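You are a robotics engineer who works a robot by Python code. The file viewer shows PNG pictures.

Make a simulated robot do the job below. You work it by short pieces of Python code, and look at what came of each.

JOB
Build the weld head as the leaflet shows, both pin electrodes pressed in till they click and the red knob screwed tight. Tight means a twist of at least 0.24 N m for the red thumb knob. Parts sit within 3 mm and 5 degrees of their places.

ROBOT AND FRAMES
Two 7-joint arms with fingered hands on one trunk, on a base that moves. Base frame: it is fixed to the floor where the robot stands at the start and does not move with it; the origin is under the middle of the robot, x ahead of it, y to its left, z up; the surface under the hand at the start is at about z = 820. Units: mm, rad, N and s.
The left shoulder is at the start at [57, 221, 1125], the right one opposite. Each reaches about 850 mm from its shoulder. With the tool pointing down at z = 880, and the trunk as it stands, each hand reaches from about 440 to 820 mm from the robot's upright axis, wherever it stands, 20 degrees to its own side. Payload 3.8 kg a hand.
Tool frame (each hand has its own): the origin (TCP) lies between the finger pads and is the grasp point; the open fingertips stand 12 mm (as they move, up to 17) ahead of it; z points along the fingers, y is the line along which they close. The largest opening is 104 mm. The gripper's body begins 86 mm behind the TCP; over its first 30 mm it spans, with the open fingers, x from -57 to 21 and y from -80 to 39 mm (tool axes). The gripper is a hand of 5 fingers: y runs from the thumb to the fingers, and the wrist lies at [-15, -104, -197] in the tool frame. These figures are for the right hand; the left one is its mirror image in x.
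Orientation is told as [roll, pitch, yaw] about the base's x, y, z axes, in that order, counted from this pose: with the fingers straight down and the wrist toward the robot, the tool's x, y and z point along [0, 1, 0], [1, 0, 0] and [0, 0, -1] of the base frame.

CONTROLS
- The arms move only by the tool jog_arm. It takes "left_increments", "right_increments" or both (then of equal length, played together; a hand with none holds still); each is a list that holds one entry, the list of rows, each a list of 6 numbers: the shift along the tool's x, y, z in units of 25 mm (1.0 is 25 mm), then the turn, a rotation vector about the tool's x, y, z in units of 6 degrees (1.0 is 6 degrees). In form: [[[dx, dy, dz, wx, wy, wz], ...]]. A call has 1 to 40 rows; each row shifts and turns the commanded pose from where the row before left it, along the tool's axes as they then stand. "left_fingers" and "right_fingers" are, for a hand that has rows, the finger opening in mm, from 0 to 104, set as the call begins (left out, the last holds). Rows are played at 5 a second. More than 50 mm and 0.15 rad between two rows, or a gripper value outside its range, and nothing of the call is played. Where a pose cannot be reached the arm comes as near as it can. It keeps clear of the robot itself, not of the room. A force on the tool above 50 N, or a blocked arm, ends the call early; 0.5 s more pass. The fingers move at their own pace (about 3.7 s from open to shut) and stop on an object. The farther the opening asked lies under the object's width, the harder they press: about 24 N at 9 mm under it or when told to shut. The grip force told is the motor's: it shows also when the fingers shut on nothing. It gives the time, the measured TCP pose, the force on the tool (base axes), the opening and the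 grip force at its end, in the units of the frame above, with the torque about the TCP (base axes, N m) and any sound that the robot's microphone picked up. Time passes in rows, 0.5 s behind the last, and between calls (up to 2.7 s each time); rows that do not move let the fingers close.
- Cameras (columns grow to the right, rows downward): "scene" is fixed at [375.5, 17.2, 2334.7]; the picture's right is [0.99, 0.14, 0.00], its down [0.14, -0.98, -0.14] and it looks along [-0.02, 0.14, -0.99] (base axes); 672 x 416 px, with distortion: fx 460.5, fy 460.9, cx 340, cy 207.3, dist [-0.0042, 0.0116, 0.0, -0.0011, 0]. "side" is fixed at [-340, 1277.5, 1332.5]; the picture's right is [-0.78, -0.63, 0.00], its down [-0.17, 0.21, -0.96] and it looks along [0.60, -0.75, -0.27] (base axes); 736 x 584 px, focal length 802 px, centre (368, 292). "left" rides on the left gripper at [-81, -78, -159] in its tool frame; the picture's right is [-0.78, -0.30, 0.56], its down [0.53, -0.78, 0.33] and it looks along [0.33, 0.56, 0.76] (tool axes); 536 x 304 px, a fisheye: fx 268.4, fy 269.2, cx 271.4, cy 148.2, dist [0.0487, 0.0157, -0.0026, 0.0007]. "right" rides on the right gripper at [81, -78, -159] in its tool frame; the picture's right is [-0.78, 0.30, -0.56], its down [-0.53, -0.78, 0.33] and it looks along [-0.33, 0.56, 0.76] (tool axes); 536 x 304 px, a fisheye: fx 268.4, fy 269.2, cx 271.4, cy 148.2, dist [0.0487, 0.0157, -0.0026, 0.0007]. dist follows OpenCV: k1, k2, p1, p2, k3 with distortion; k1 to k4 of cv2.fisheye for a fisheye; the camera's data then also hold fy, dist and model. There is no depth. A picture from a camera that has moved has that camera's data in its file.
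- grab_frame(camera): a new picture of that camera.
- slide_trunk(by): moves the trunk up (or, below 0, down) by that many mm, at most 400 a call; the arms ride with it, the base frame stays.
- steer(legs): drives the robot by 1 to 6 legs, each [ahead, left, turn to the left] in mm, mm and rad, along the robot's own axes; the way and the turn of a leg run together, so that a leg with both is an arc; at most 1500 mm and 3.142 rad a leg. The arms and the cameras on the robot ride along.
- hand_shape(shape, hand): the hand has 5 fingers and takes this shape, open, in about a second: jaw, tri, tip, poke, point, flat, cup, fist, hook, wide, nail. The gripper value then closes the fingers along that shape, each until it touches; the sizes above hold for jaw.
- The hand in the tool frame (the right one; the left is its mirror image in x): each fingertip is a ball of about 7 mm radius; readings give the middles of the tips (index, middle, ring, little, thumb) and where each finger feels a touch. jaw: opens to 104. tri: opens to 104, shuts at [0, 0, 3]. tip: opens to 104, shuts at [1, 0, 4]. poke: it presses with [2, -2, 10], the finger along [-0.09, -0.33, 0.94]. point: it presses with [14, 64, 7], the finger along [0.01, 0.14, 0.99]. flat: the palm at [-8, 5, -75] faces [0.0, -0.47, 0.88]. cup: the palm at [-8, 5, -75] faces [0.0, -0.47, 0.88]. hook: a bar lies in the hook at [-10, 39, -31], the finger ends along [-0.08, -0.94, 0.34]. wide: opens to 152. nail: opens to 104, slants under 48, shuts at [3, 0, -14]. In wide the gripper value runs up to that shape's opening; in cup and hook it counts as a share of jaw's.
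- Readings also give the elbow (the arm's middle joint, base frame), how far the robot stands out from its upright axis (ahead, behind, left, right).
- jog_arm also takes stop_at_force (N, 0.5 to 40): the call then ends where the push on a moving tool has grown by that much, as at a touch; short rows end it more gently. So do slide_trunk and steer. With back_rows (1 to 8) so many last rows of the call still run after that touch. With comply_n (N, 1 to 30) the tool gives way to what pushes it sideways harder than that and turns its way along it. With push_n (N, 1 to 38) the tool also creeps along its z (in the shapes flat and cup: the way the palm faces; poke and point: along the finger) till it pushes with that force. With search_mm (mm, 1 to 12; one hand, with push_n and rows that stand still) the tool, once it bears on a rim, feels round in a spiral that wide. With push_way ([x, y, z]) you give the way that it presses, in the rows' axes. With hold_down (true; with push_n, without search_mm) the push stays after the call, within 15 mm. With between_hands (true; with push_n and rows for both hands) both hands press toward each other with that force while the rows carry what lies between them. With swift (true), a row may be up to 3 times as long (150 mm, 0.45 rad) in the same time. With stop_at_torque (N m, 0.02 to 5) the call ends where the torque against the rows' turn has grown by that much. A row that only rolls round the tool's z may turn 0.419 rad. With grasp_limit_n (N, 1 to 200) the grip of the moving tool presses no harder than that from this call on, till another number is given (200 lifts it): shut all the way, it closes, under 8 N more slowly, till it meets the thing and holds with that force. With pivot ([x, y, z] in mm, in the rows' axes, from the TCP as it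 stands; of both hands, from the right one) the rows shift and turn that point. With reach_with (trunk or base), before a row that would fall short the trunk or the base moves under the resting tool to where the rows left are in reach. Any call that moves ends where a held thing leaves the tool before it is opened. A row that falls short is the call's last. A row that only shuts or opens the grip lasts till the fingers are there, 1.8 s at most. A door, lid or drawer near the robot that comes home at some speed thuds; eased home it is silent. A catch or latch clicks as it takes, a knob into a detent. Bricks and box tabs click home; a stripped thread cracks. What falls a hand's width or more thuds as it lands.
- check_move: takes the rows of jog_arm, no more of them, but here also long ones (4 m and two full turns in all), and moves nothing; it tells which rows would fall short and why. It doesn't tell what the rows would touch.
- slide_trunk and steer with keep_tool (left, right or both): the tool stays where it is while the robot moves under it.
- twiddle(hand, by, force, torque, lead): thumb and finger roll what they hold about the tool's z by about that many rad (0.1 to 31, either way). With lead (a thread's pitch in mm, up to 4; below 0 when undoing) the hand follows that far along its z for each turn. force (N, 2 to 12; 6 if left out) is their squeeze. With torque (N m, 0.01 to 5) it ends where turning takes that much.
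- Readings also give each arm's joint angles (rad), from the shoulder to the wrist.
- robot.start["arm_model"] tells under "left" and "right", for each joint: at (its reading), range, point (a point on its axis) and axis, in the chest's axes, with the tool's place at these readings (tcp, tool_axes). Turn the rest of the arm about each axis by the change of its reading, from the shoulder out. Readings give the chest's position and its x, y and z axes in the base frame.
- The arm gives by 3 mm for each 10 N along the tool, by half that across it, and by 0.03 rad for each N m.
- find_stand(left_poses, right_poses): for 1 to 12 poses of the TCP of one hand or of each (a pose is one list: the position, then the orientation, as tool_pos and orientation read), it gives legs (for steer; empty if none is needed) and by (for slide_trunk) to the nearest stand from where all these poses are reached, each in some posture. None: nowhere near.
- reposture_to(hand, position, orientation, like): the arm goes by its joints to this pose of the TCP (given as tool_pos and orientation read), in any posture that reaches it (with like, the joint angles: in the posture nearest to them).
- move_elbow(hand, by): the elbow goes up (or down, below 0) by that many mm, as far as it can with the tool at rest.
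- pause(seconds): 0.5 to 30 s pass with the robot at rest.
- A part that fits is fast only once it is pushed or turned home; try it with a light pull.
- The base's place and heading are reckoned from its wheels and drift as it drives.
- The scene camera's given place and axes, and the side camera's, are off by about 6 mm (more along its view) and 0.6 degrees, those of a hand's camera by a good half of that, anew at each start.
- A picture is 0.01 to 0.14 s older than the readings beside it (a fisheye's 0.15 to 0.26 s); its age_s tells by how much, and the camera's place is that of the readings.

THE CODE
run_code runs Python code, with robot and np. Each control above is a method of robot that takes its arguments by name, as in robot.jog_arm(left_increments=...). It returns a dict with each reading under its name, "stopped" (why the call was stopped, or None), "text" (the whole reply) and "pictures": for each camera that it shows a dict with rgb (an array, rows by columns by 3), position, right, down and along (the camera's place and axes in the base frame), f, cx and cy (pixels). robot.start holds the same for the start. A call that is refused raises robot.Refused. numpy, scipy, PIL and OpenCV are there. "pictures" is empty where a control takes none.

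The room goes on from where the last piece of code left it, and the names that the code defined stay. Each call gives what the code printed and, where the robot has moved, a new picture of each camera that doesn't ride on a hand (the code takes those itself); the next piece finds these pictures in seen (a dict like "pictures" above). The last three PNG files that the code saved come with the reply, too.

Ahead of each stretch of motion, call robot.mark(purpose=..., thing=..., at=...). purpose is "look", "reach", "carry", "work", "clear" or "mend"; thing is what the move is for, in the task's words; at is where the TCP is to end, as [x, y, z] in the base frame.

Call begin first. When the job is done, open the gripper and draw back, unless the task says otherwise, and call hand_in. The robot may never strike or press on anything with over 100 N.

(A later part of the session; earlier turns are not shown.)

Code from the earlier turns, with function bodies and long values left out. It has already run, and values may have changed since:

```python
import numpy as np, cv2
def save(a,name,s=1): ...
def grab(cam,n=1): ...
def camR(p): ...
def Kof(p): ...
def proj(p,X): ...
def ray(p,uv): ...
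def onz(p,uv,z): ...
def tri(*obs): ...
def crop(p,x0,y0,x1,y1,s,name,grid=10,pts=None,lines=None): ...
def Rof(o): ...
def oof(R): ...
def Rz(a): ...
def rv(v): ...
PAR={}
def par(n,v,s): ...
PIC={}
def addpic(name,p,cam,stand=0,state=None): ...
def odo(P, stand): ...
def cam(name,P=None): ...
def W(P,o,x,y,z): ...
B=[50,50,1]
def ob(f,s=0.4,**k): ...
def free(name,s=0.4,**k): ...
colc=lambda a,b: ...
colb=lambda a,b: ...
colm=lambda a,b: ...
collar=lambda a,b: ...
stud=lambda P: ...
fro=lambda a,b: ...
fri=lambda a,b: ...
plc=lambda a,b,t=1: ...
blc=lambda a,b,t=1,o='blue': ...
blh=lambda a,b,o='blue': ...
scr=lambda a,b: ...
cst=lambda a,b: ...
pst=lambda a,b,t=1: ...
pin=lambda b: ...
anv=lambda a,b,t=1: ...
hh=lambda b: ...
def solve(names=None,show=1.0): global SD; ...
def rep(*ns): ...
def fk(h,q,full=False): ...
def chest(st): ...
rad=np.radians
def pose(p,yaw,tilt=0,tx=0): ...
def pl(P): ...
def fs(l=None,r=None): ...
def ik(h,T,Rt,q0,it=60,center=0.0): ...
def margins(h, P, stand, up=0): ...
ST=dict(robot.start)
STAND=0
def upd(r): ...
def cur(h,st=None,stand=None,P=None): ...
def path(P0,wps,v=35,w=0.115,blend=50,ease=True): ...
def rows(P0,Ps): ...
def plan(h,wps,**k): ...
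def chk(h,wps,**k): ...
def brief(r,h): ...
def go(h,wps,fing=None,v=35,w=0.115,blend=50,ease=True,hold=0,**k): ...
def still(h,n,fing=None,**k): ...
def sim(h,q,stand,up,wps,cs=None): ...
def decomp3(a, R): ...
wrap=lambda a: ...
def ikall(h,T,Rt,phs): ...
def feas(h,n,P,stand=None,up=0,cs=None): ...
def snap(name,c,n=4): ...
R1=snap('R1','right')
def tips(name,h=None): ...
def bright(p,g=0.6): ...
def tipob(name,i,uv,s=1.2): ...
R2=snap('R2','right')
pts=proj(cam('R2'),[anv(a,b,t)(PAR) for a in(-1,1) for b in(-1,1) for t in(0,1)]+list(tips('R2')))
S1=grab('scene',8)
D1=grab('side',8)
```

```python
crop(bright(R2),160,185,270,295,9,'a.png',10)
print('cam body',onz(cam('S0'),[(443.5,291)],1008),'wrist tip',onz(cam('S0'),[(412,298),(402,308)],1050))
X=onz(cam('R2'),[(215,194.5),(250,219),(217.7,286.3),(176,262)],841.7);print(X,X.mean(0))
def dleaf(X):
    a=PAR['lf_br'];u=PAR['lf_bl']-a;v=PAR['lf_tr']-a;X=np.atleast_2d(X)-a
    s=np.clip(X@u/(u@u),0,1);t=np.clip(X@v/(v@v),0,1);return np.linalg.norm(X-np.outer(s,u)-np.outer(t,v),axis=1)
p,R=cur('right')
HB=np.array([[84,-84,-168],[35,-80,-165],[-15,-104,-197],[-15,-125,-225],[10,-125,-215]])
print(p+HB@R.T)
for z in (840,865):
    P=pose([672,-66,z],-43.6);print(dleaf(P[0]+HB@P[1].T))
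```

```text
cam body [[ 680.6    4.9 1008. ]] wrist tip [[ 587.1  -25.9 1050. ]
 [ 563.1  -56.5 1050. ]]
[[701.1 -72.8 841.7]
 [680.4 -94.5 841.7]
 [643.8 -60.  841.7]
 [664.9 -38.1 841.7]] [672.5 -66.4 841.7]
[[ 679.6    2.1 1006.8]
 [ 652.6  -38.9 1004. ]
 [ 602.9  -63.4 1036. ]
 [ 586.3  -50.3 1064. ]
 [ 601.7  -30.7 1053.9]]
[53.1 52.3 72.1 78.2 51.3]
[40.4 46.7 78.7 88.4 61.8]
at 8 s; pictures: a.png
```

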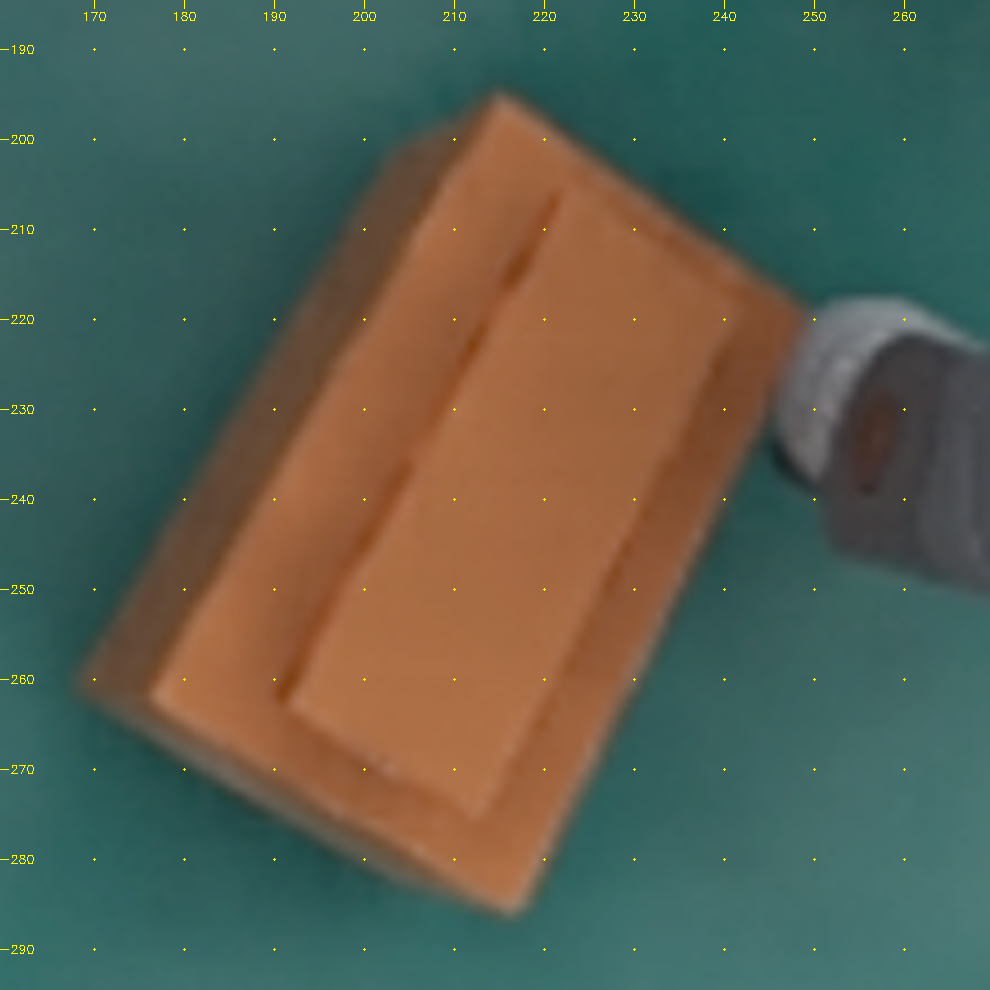

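```python
robot.mark(purpose='mend',thing='copper anvil block',at=[672.5,-66.4,840])
r=go('right',[pose([694,-116.5,867],-38),pose([672.5,-66.4,867],-43.5),pose([672.5,-66.4,840],-43.5)],fing=68,v=14,blend=10)
R3=snap('R3','right'); 
pts=proj(cam('R3'),list(X)+list(tips('R3')))
crop(bright(R3),200,125,330,275,7,'a.png',10,pts)
```

```text
t 10.1 stop: None | world [672.9 -66.7 841.4] [0.23, 0.17, -43.37]
    right_wrist_force: [-1.1, 0.1, 0.3]
    right_wrist_torque: [-0.01, -0.02, 0.05]
    right_grip_width: 66.4
    right_gripper_force: 0.1
    right_shape: tri
    right_fingertips: [[9.0, 41.2, 3.9], [-8.8, 41.1, 3.9], [-24.9, -7.2, -55.1], [-36.4, -8.7, -60.9], [-1.1, -42.4, 2.3]]
    right_joint angles: [1.71, 0.117, -1.82, 0.974, -2.103, 1.408, -1.407]
    right_elbow: [349.8, -226.9, 1109.6]
    right joints allow a turn about the tool's z of: [0.349, -1.222]
    robot x, y, heading: [0.1, 1.5, 0.0]
    chest position: [18.7, 0.4, 1130.9]
at 10 s; pictures: scene, side, a.png
```

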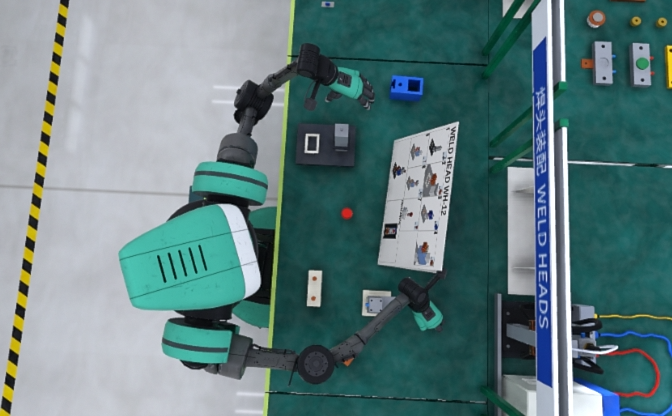

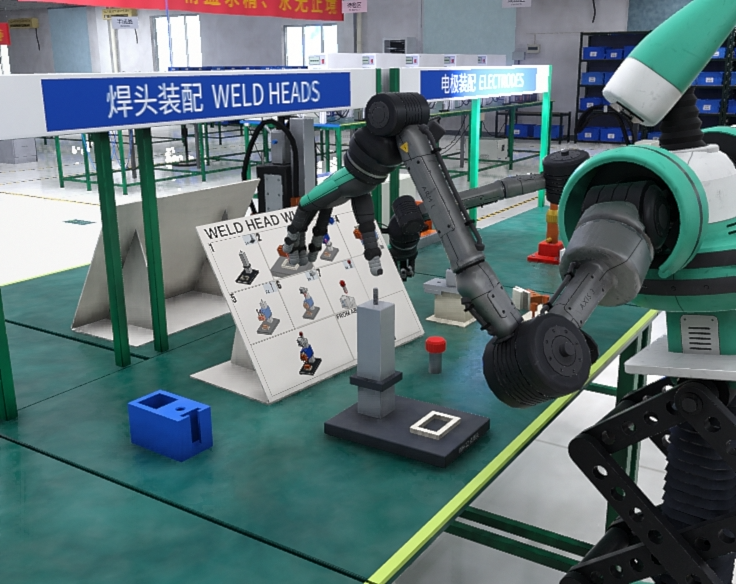

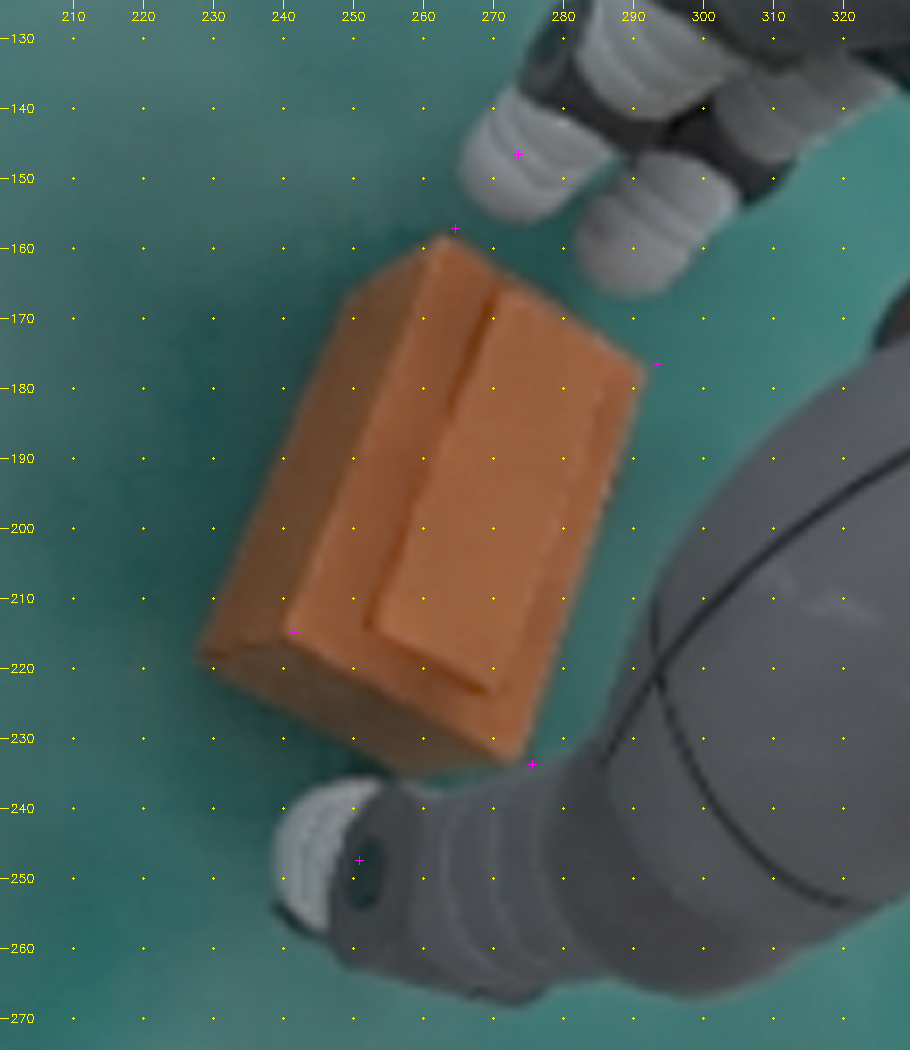

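```python
par('anv2',[672.5,-66.4,rad(-43.5)],B)
anv2=lambda a,b,t=1:(lambda P:W(P,'anv2',a*P['anvd'][0],b*P['anvd'][1],t*P['anvd'][2]))
ob(anv2(1,1),R2=(214.8,194.3),R3=(262.7,157.8));ob(anv2(1,-1),R2=(250,219),R3=(292,177.2));ob(anv2(-1,-1),R2=(217.3,286.7),R3=(273.8,233.7));ob(anv2(-1,1),R2=(176.2,262.3),R3=(239.9,215.2))
ob(anv2(-1,1,0),.6,R2=(167.6,260.7),R3=(227.3,218.3));ob(anv2(1,1,0),.7,R2=(203,201.3),R3=(249.5,166.3))
tipob('R2',0,(268.8,161.2));tipob('R2',1,(285.5,172.6));tipob('R3',0,(274,147.8));tipob('R3',1,(290,158.7))
solve(show=1.3); rep('c_right','zt','anv2','anvd','base','n_R2','n_R3')
```

```text
chi2 178.0 n 368
  res D0 [444.8 468. ] [-0.5  1.2]
  res R1 [246.5 252.5] [1.4 1.4]
c_right [-0.641  0.429 -7.511  0.001 -0.001  0.   ] +- [0.67  0.687 1.486 0.002 0.002 0.002]
zt [818.999] +- [1.416]
anv2 [672.766 -65.663  -0.763] +- [0.479 1.005 0.004]
anvd [25.182 15.158 21.679] +- [0.173 0.133 0.572]
base [325.434 435.023   0.094] +- [1.241 1.328 0.003]
n_R2 [-0.299 -0.002  0.065 -0.    -0.     0.   ] +- [0.256 0.252 0.287 0.001 0.001 0.001]
n_R3 [ 0.274 -0.054 -0.156  0.     0.001 -0.   ] +- [0.252 0.253 0.291 0.001 0.001 0.001]
at 10 s; pictures: none, as the robot has not moved
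```

```python
robot.mark(purpose='reach',thing='copper anvil block',at=[672.8,-65.8,838.8])
r=go('right',[pose([672.8,-65.8,838.8],-43.6)],fing=40,hold=3)
R4=snap('R4','right'); 
pts=proj(cam('R4'),[anv2(a,b,t)(PAR) for a in(-1,1) for b in(-1,1) for t in(0,1)]+list(tips('R4')))
crop(bright(R4),200,125,330,275,7,'a.png',10,pts)
```

```text
t 11.3 stop: None | world [672.8 -63.9 838.7] [-0.17, -0.29, -43.37]
    right_wrist_force: [0.6, -0.9, 0.2]
    right_mean force: [0.3, -0.31, 0.3]
    right_wrist_torque: [0.0, 0.02, -0.04]
    right_grip_width: 42.3
    right_gripper_force: 14.5
    right_shape: tri
    right_fingertips: [[9.3, 28.3, 4.4], [-8.0, 29.5, 3.6], [-24.2, -7.3, -59.8], [-36.1, -6.9, -65.6], [-0.7, -30.3, 3.3]]
    right_touch: [[9.4, 24.1, 3.7], [-8.8, 24.7, 4.4], -, -, [-0.2, -24.3, 3.5]]
    right_joint angles: [1.705, 0.105, -1.826, 0.96, -2.108, 1.408, -1.407]
    right_elbow: [350.0, -221.7, 1107.7]
    right joints allow a turn about the tool's z of: [0.349, -1.222]
    robot x, y, heading: [0.1, 1.5, 0.0]
    chest position: [18.7, 0.4, 1130.9]
at 11 s; pictures: scene, side, a.png
```

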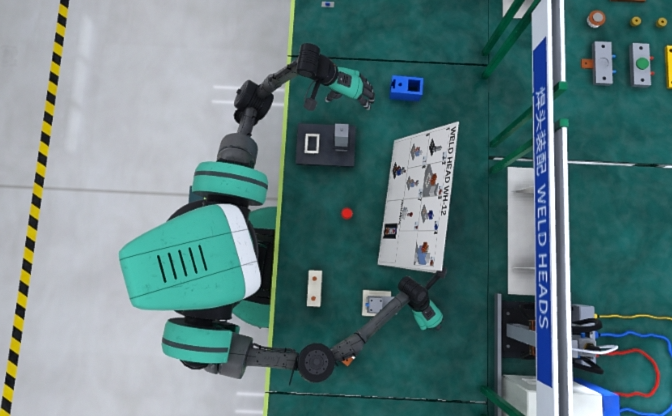

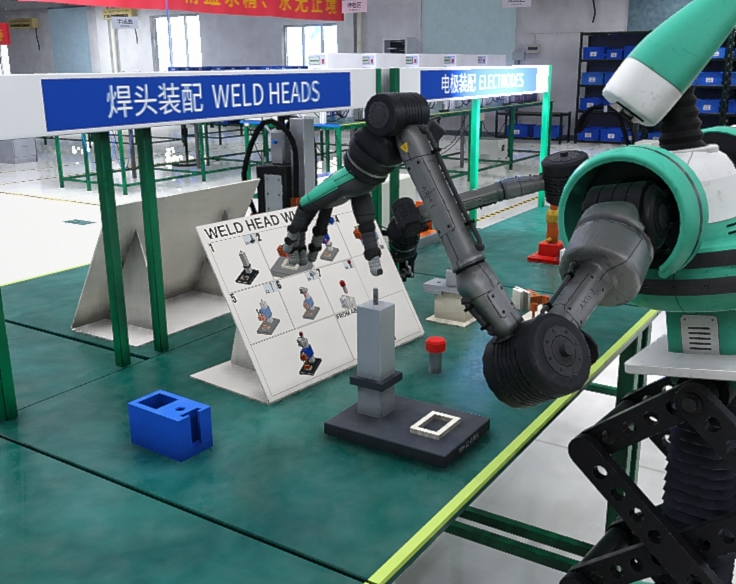

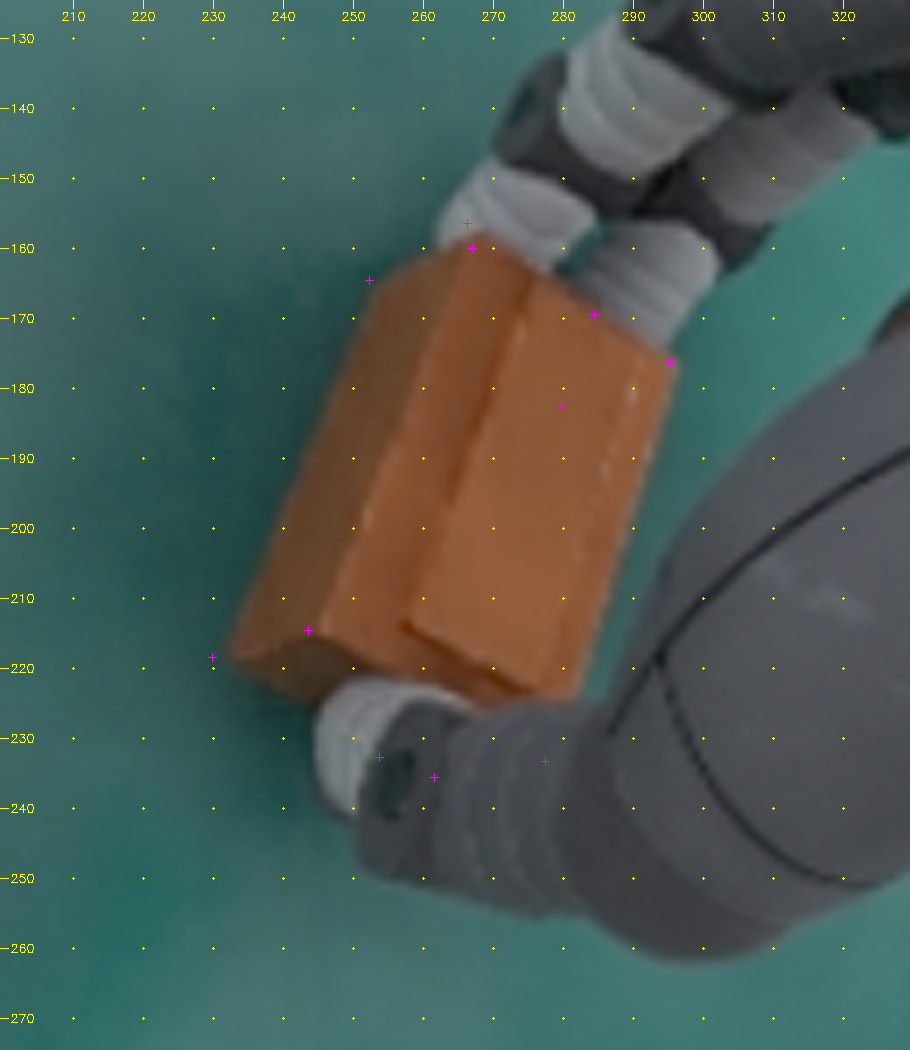

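```python
robot.mark(purpose='carry',thing='copper anvil block',at=[227,426,859])
r=go('right',[pose([673,-72,858],-43),pose([660,-125,872],-30)],fing=34,v=18,blend=15)
r=upd(robot.slide_trunk(by=110)); brief(r,'right'); print(r['chest axes'],r['left_tool_pos'],r['left_joint angles'],r['trunk travel left (down, up)'])
R5=snap('R5','right'); crop(bright(R5),200,125,330,275,6,'a.png',10)
```

```text
t 13.3 stop: None | world [ 659.3 -125.6  870.5] [0.0, 0.29, -30.37]
    right_wrist_force: [-0.5, 0.4, -2.8]
    right_wrist_torque: [-0.03, 0.0, 0.0]
    right_grip_width: 41.2
    right_gripper_force: 17.9
    right_shape: tri
    right_fingertips: [[7.0, 29.0, 3.7], [-8.0, 29.5, 3.6], [-25.0, -5.4, -64.9], [-37.0, -6.2, -69.9], [0.1, -31.5, 3.2]]
    right_touch: [[9.5, 24.1, 3.6], [-9.2, 24.0, 4.3], -, -, [0.1, -25.6, 2.9]]
    right_joint angles: [1.773, 0.435, -1.794, 1.333, -2.143, 1.323, -1.578]
    right_elbow: [334.5, -316.4, 1127.4]
    right joints allow a turn about the tool's z of: [1.047, -1.047]
    robot x, y, heading: [0.1, 1.5, 0.0]
    chest position: [18.5, 1.1, 1131.4]
t 15.3 stop: None | world [ 659.  -126.   980.4] [0.23, -0.06, -30.37]
    right_wrist_force: [0.0, -0.2, -1.9]
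    right_wrist_torque: [-0.03, 0.04, -0.04]
    right_grip_width: 40.8
    right_gripper_force: 18.5
    right_shape: tri
    right_fingertips: [[8.3, 27.6, 3.5], [-8.0, 29.5, 3.6], [-25.0, -5.4, -64.9], [-37.0, -6.2, -69.9], [-1.0, -31.1, 3.4]]
    right_touch: [[8.7, 23.4, 3.9], [-9.2, 24.1, 4.2], -, -, [-1.2, -25.9, 3.4]]
    right_joint angles: [1.637, 0.347, -1.794, 1.138, -2.124, 1.255, -1.66]
    right_elbow: [310.8, -295.1, 1237.3]
    robot x, y, heading: [0.1, 1.5, 0.0]
    chest position: [-12.6, 0.6, 1244.1]
[[0.9985, 0.0, -0.0551], [0.0, 1.0, -0.0001], [0.0551, 0.0001, 0.9985]] [334.8, 492.6, 1186.0] [0.164, 0.986, 0.867, 2.025, 1.203, -1.99, -0.014] [-315.0, 141.0]
at 15 s; pictures: scene, side, a.png
```

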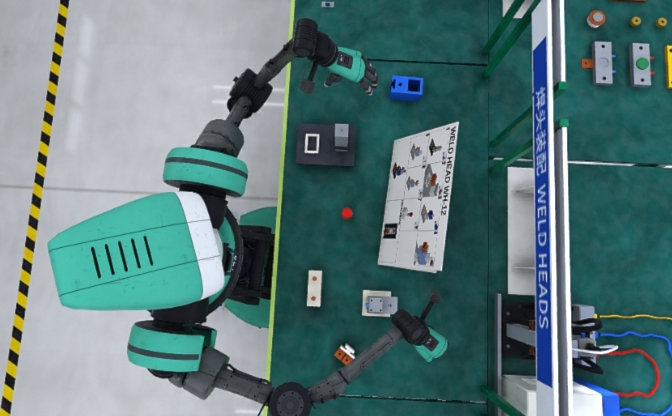

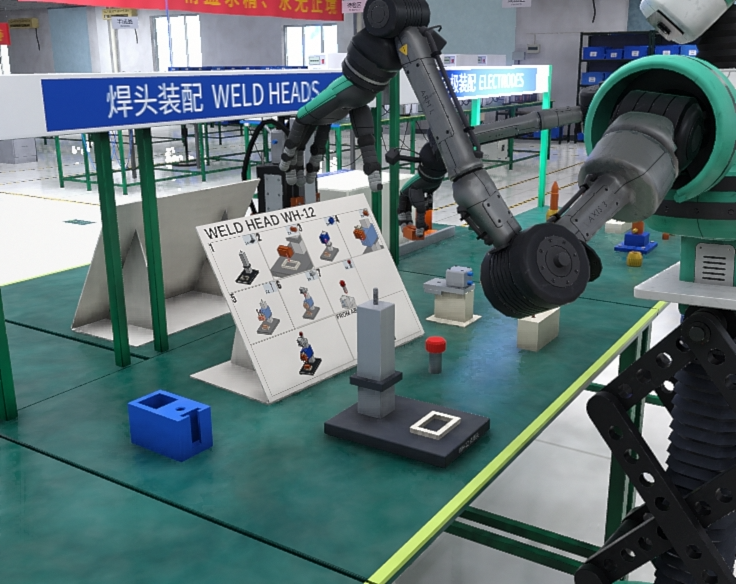

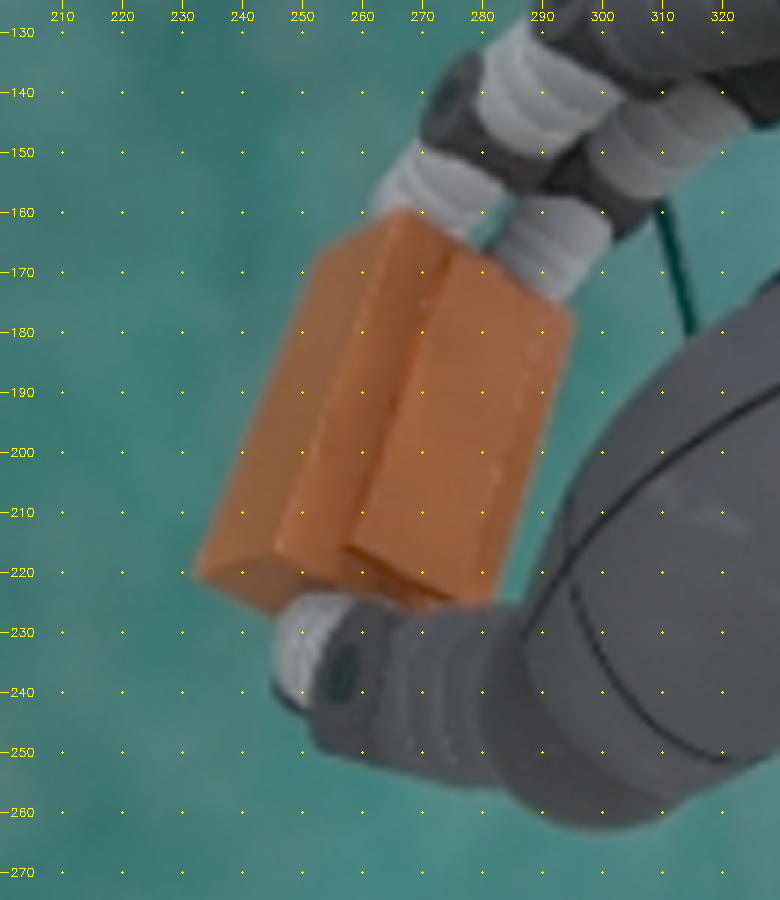

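```python
cp,cR=chest(ST)
D2=grab('side',16);addpic('D2',D2,'side')
def rect(c,a,u,v,w,h):
    s,t=np.meshgrid(np.linspace(0,1,w),np.linspace(0,1,h)); X=a+s.reshape(-1,1)*u+t.reshape(-1,1)*v
    m=proj(c,X).reshape(h,w,2).astype(np.float32); return cv2.remap(c['rgb'],m[...,0],m[...,1],cv2.INTER_CUBIC)
save(rect(cam('D2'),PAR['lf_tl'],PAR['lf_tr']-PAR['lf_tl'],PAR['lf_bl']-PAR['lf_tl'],1260,900),'a.png')
crop(D2,415,255,575,360,8,'b.png',10)
o=np.array([50,-220,0])
chk('right',[pose([480,-90,980],25),pose(o+[215,370,960],95.4),pose(o+[227,426,900],95.4),pose(o+[227,426,859],95.4)],v=48,w=.14,blend=0,ease=False)
for yaw,tilt in ((-87,15),):
    chk('left',[pose(o+[497,660,960],yaw,tilt),pose(o+[497,660,865],yaw,tilt),pose(o+[450,610,1090],yaw,tilt),pose(o+[286,432,1090],yaw+2,tilt),pose(o+[286,432,940],yaw+2,tilt)],v=48,w=.14,blend=0,ease=False)
    for stand in((-50,220,0),(-60,240,0)):
      for n,P in [('pk',pose([497,660,865],yaw,tilt)),('over',pose([286,432,1090],yaw+2,tilt)),('pl',pose([286,432,940],yaw+2,tilt))]: feas('left',n+str(yaw),P,stand,0)
```

```text
19 rows: every row is in reach
right fingertips at the last pose, as now bent (base frame): [[264.0, 231.0, 859.0], [281.0, 233.0, 859.0], [301.0, 201.0, 927.0], [313.0, 201.0, 932.0], [279.0, 173.0, 860.0]]
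27 rows: every row is in reach
left fingertips at the last pose, as now bent (base frame): [[336.0, 155.0, 937.0], [353.0, 156.0, 940.0], [368.0, 156.0, 949.0], [377.0, 160.0, 971.0], [331.0, 272.0, 939.0]]
   l pk-87 604 swivel -20 120 best 70 0.65 [0.99, 0.86, -0.87, 0.68, 1.88, -1.36, -2.03] elbow(chest) [224. 427. -98.]
   l over-87 282 swivel 30 80 best 40 0.11 [0.24, 0.8, 0.22, 2.4, 1.55, -1.75, -0.75] elbow(chest) [ 115.  435. -186.]
   l pl-87 299 swivel 10 90 best 20 0.18 [-0.12, 0.31, 0.24, 2.34, 1.04, -1.78, -1.25] elbow(chest) [  36.  318. -277.]
   l pk-87 601 swivel -20 120 best 70 0.68 [1.0, 0.84, -0.89, 0.71, 1.88, -1.33, -1.99] elbow(chest) [228. 423. -99.]
   l over-87 285 swivel 30 80 best 40 0.13 [0.33, 0.78, 0.1, 2.39, 1.5, -1.73, -0.7] elbow(chest) [ 134.  428. -185.]
   l pl-87 302 swivel 0 90 best 20 0.19 [-0.08, 0.32, 0.16, 2.32, 1.0, -1.75, -1.2] elbow(chest) [  47.  318. -277.]
at 15 s; pictures: scene, side, a.png, b.png
```

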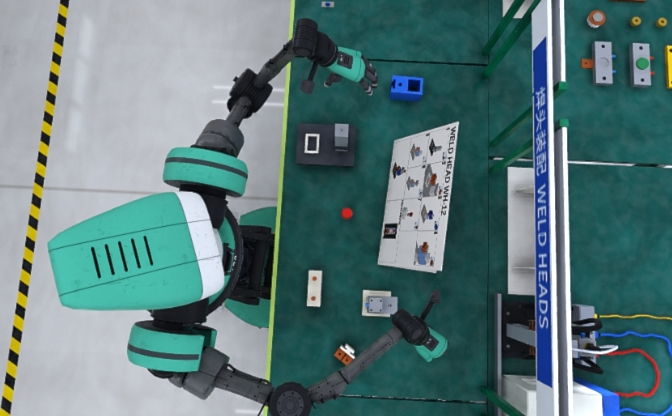

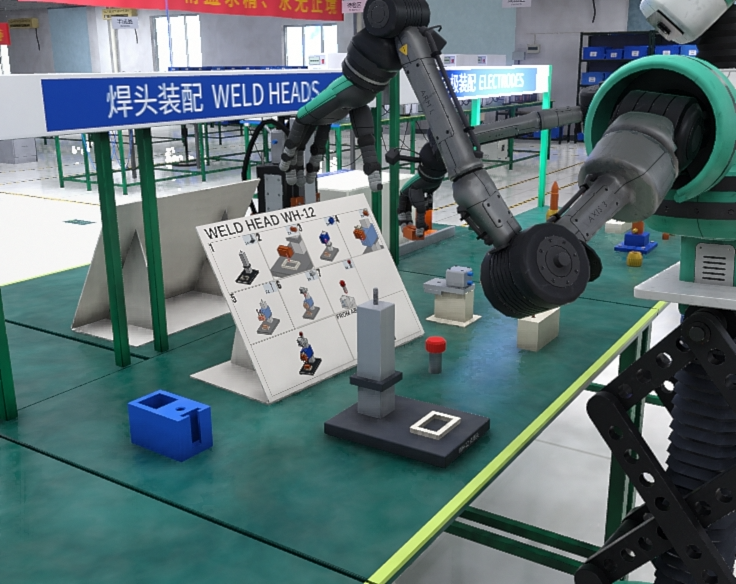

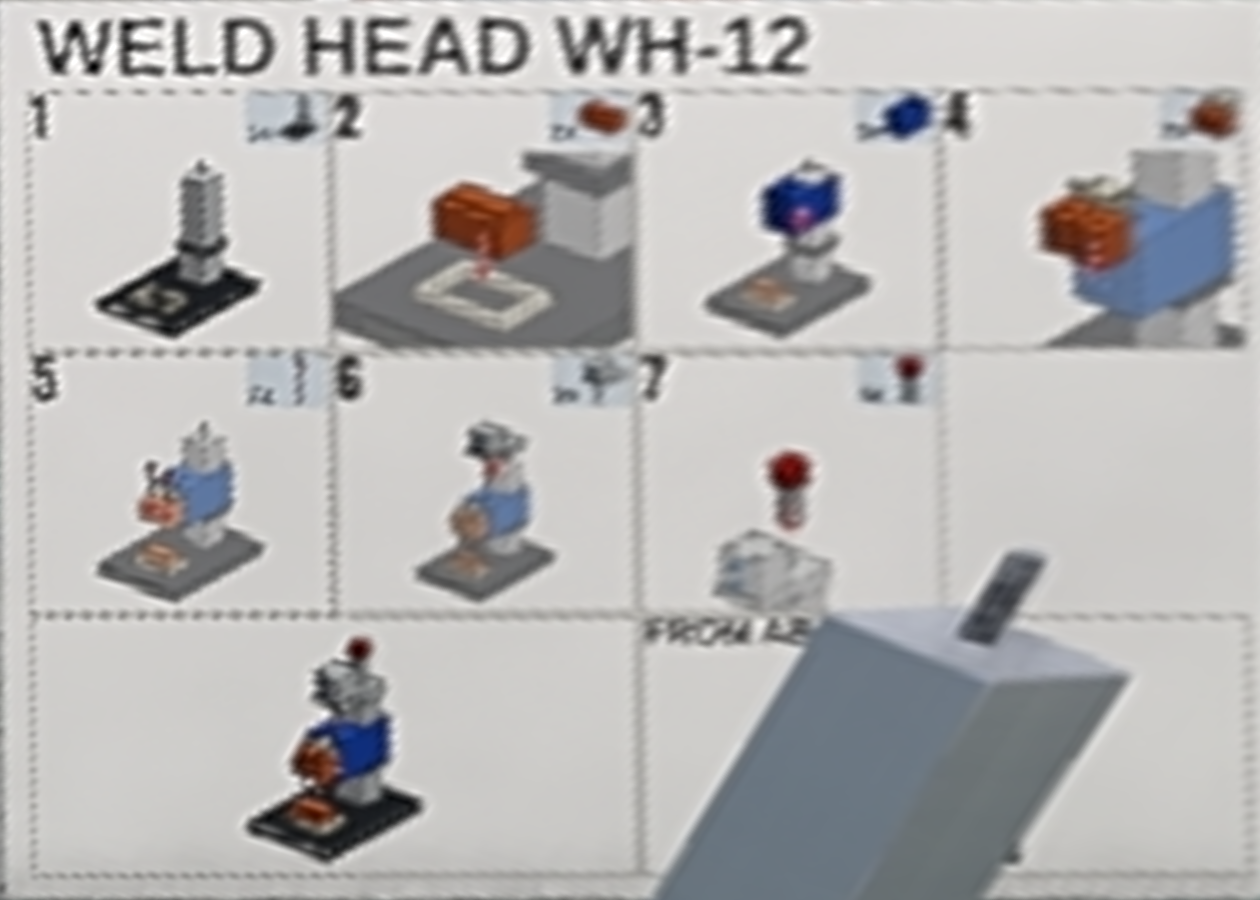

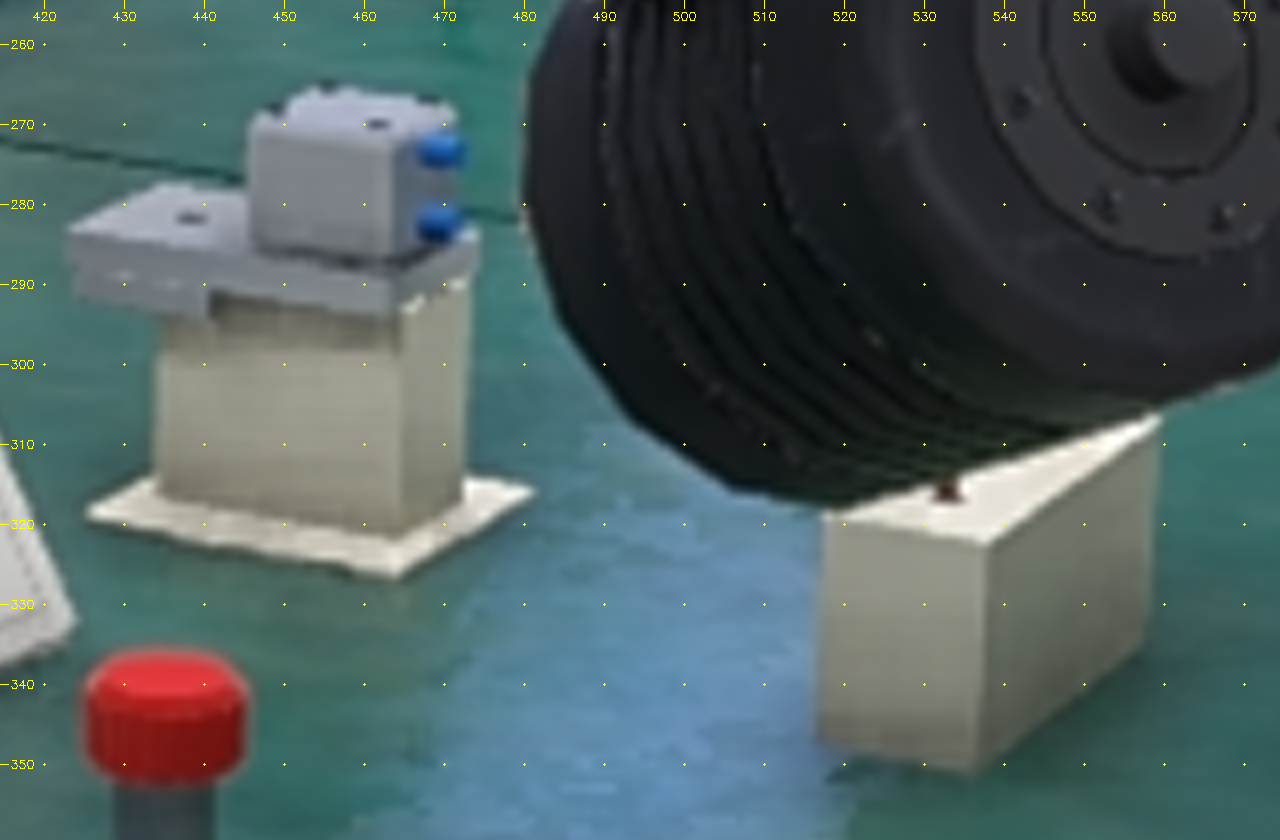

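```python
ob(scr(1,1),D2=(448.8,268.2));ob(scr(1,-1),D2=(455.6,265.2));ob(scr(-1,1),D2=(461.7,269.9));ob(scr(-1,-1),D2=(468.2,266.9))
ob(cst(-1,-1),D2=(481.8,315.8));ob(pst(-1,1),D2=(538,322.6));ob(pst(-1,1,0),.6,D2=(536.4,351.4));ob(pst(-1,-1),D2=(559.7,306.6));ob(pst(1,1,0),.6,D2=(516.3,347.5))
robot.mark(purpose='carry',thing='copper anvil block',at=[227,426,859])
r=go('right',[pose([480,-90,988],25),pose([272,160,925],95.4)],v=35)
def drive(leg):
    global STAND
    r=upd(robot.steer(legs=[leg])); prev=PAR.get('odo%d'%STAND,np.zeros(3)); STAND+=1
    par('odo%d'%STAND,prev,[8,8,.02]); print(r['stopped'],r['robot x, y, heading'],r['chest position']); return r
if r['stopped'] is None:
    r=drive([-55,235,0]); brief(r,'right')
R6=snap('R6','right'); L6=snap('L6','left'); D6=grab('side',8);addpic('D6',D6,'side',STAND,dict(ST))
crop(bright(R6),0,0,536,304,3,'a.png',20,proj(cam('R6'),[f(a,b)(PAR) for f in(fro,fri,colc,plc) for a in(-1,1) for b in(-1,1)]))
crop(bright(L6),0,0,536,304,3,'b.png',20,proj(cam('L6'),[f(a,b)(PAR) for f in(blc,colc) for a in(-1,1) for b in(-1,1)]))
```

```text
t 20.9 stop: None | world [269.8 157.  929.5] [0.4, 0.06, 95.68]
    right_wrist_force: [0.4, -1.1, -3.5]
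    right_wrist_torque: [0.03, -0.04, 0.03]
    right_grip_width: 41.3
    right_gripper_force: 19.3
    right_shape: tri
    right_fingertips: [[8.3, 27.6, 3.5], [-8.0, 29.5, 3.6], [-25.0, -5.4, -64.9], [-37.0, -6.2, -69.9], [-1.0, -31.1, 3.4]]
    right_touch: [[7.6, 23.6, 3.7], [-9.3, 24.1, 3.7], -, -, [-0.6, -26.3, 2.8]]
    right_joint angles: [1.738, 0.171, -2.0, 1.93, -1.688, 0.508, -3.012]
    right_elbow: [316.6, -243.5, 1258.8]
    right joints allow a turn about the tool's z of: [0.0, 0.0]
    robot x, y, heading: [0.1, 1.5, 0.0]
    chest position: [-13.4, -0.1, 1244.0]
None [-51.5, 226.4, 0.005] [-69.1, 231.7, 1243.1]
t 23.0 stop: None | world [214.3 387.6 929. ] [0.52, 0.4, 95.91]
    right_wrist_force: [-0.1, 0.4, -2.8]
    right_wrist_torque: [-0.01, 0.01, 0.01]
    right_grip_width: 41.3
    right_gripper_force: 19.2
    right_shape: tri
    right_fingertips: [[8.3, 27.6, 3.5], [-8.0, 29.5, 3.6], [-25.0, -5.4, -64.9], [-37.0, -6.2, -69.9], [-1.0, -31.1, 3.4]]
    right_touch: [[8.1, 24.0, 3.9], [-8.8, 23.3, 3.0], -, -, [-1.6, -25.4, 3.5]]
    right_joint angles: [1.738, 0.171, -1.998, 1.929, -1.686, 0.51, -3.012]
    right_elbow: [263.1, -15.0, 1262.0]
    robot x, y, heading: [-51.5, 226.4, 0.005]
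    chest position: [-69.1, 231.7, 1243.1]
at 23 s; pictures: scene, side, a.png, b.png
```

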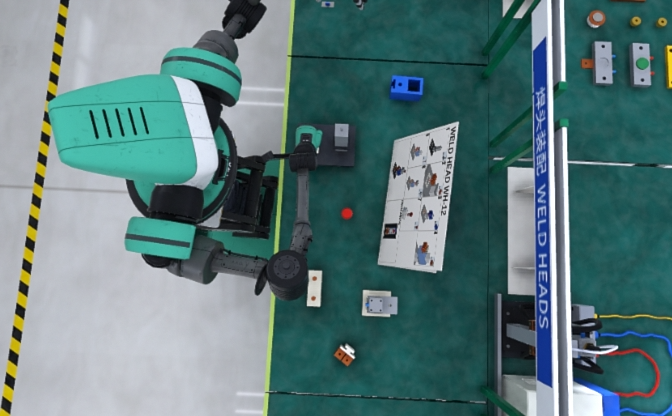

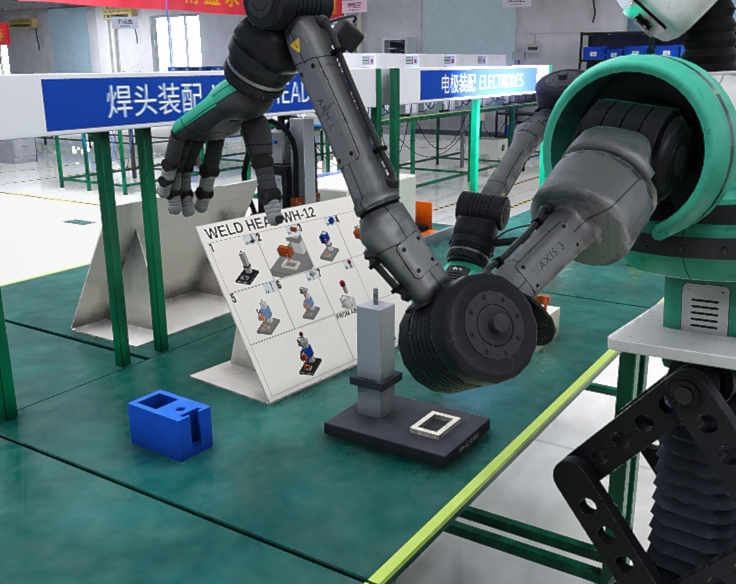

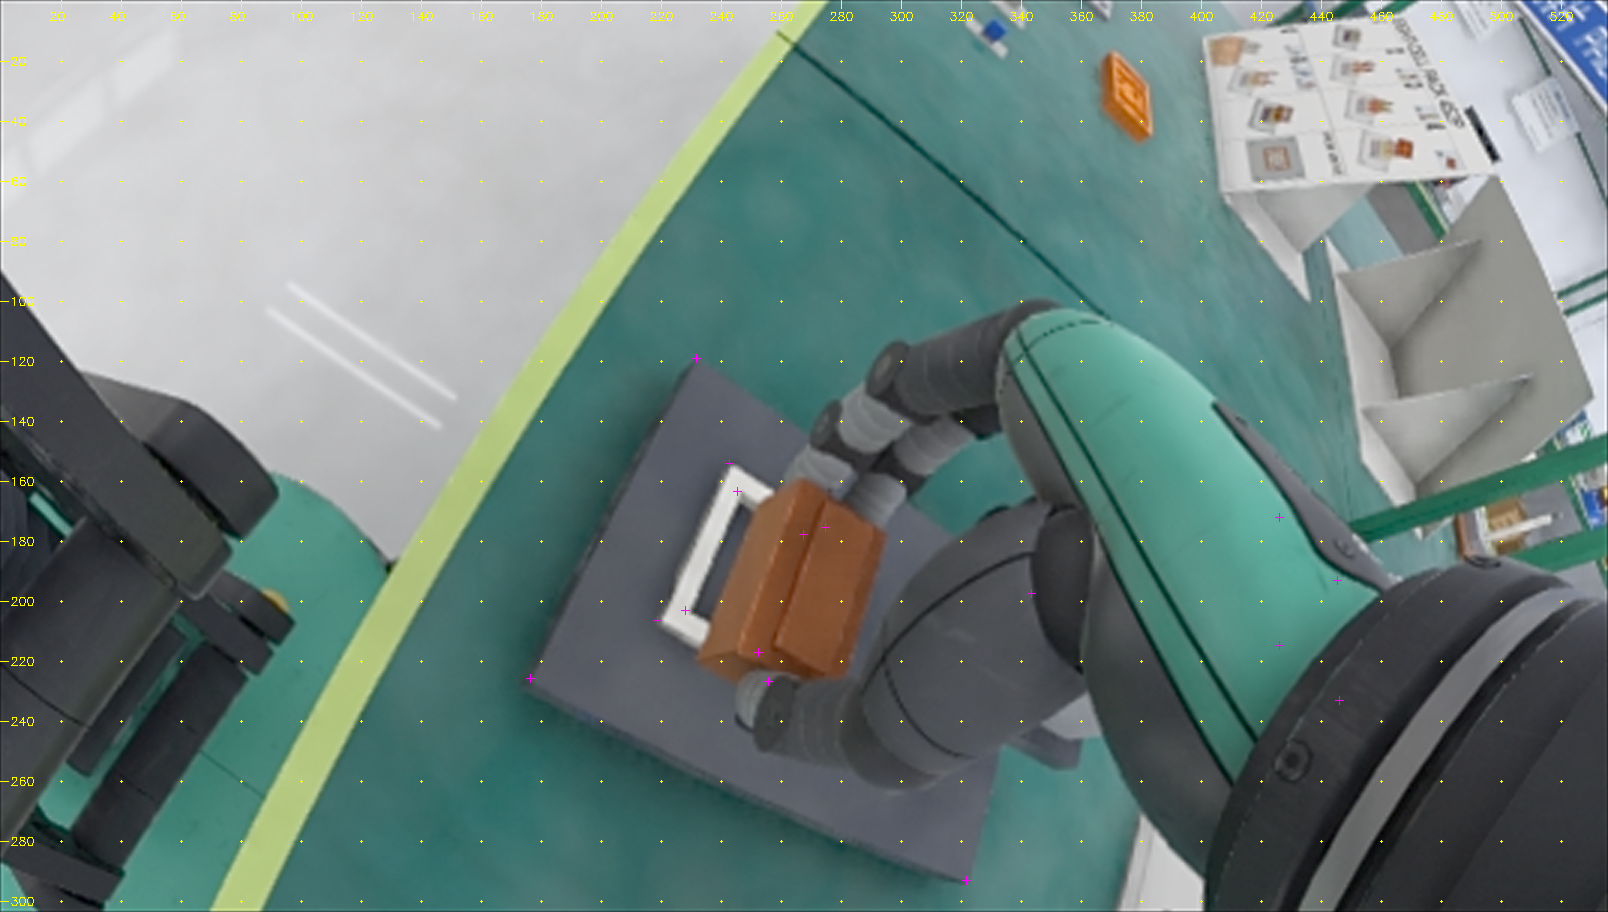

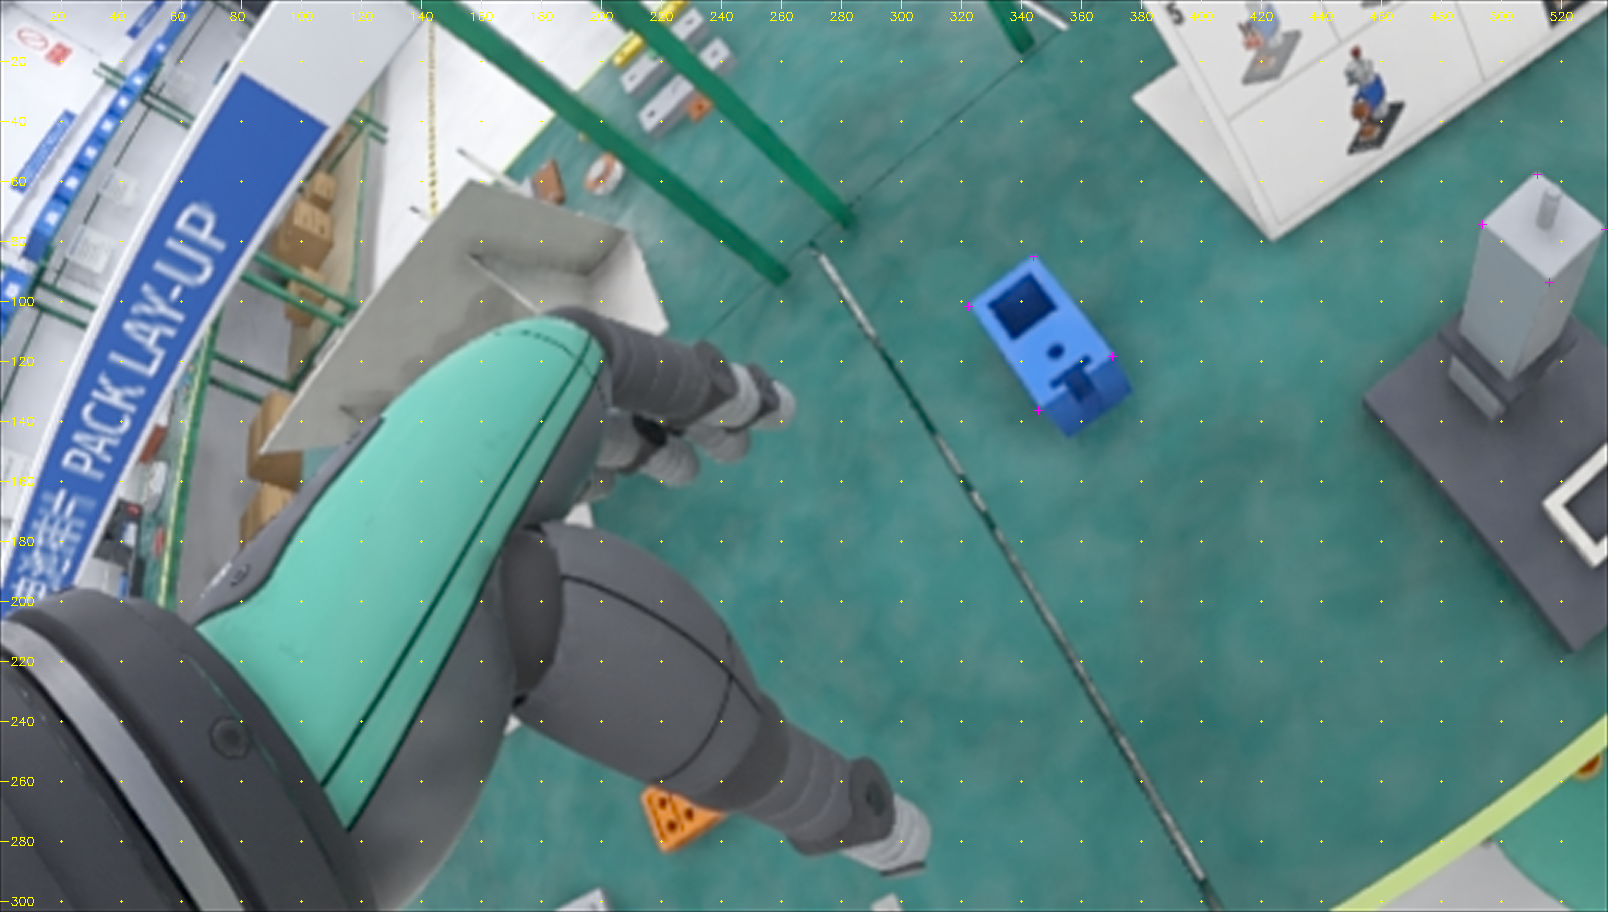

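```python
crop(bright(R6,.8),170,110,305,240,8,'a.png',10)
crop(bright(L6,.8),315,55,440,150,9,'b.png',10)
crop(bright(L6,.8),446,50,536,220,6,'c.png',10)
chk('right',[pose([227,426,880],95.4),pose([227,426,855],95.4)],v=15)
feas('right','pl',pose([227,426,859],95.4),cs=chest(ST))
c,CR=chest(ST);P=pose([227,426,859],95.4)
for x in ikall('right',CR.T@(P[0]-c),CR.T@P[1],range(0,161,10))[1]: print(x[0],np.round(x[1],2).tolist(),np.round(c+CR@x[3]))
```

```text
8 rows: every row is in reach
right fingertips at the last pose, as now bent (base frame): [[217.0, 453.0, 851.0], [233.0, 455.0, 851.0], [252.0, 423.0, 920.0], [264.0, 423.0, 925.0], [231.0, 395.0, 852.0]]
   r pl 459 swivel -10 150 best 20 0.36 [0.42, -0.04, -0.99, 1.68, -2.49, 1.36, 2.57] elbow(chest) [ 173. -183. -259.]
0 [0.21, -0.22, -0.8, 1.68, -2.71, 1.49, 2.35] [ 34.  94. 967.]
10 [0.31, -0.13, -0.89, 1.68, -2.6, 1.43, 2.46] [ 61.  70. 969.]
20 [0.42, -0.04, -0.99, 1.68, -2.49, 1.36, 2.57] [ 90.  48. 976.]
30 [0.54, 0.02, -1.1, 1.68, -2.39, 1.28, 2.66] [119.  30. 989.]
40 [0.66, 0.08, -1.21, 1.68, -2.3, 1.19, 2.75] [ 147.   15. 1007.]
50 [0.79, 0.12, -1.34, 1.68, -2.21, 1.1, 2.84] [ 174.    5. 1029.]
60 [0.93, 0.14, -1.46, 1.68, -2.12, 1.0, 2.92] [ 198.   -1. 1056.]
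70 [1.07, 0.15, -1.59, 1.68, -2.04, 0.89, 2.99] [ 219.   -3. 1085.]
80 [1.2, 0.14, -1.72, 1.68, -1.96, 0.78, 3.06] [ 237.    0. 1117.]
90 [1.34, 0.11, -1.85, 1.68, -1.89, 0.66, 3.13] [ 250.    8. 1151.]
100 [1.47, 0.06, -1.97, 1.68, -1.81, 0.54, -3.1] [ 259.   20. 1184.]
110 [1.59, 0.0, -2.08, 1.68, -1.74, 0.42, -3.04] [ 263.   36. 1217.]
120 [1.71, -0.07, -2.18, 1.68, -1.65, 0.3, -3.0] [ 261.   56. 1247.]
130 [1.81, -0.15, -2.28, 1.68, -1.54, 0.18, -2.99] [ 255.   78. 1276.]
140 [1.91, -0.25, -2.37, 1.68, -1.23, 0.06, 3.1] [ 244.  103. 1300.]
150 [2.01, -0.35, -2.45, 1.68, 1.31, 0.07, 0.69] [ 228.  129. 1321.]
160 [2.1, -0.46, -2.53, 1.68, 1.56, 0.19, 0.56] [ 208.  155. 1336.]
at 23 s; pictures: scene, side, a.png, b.png, c.png
```

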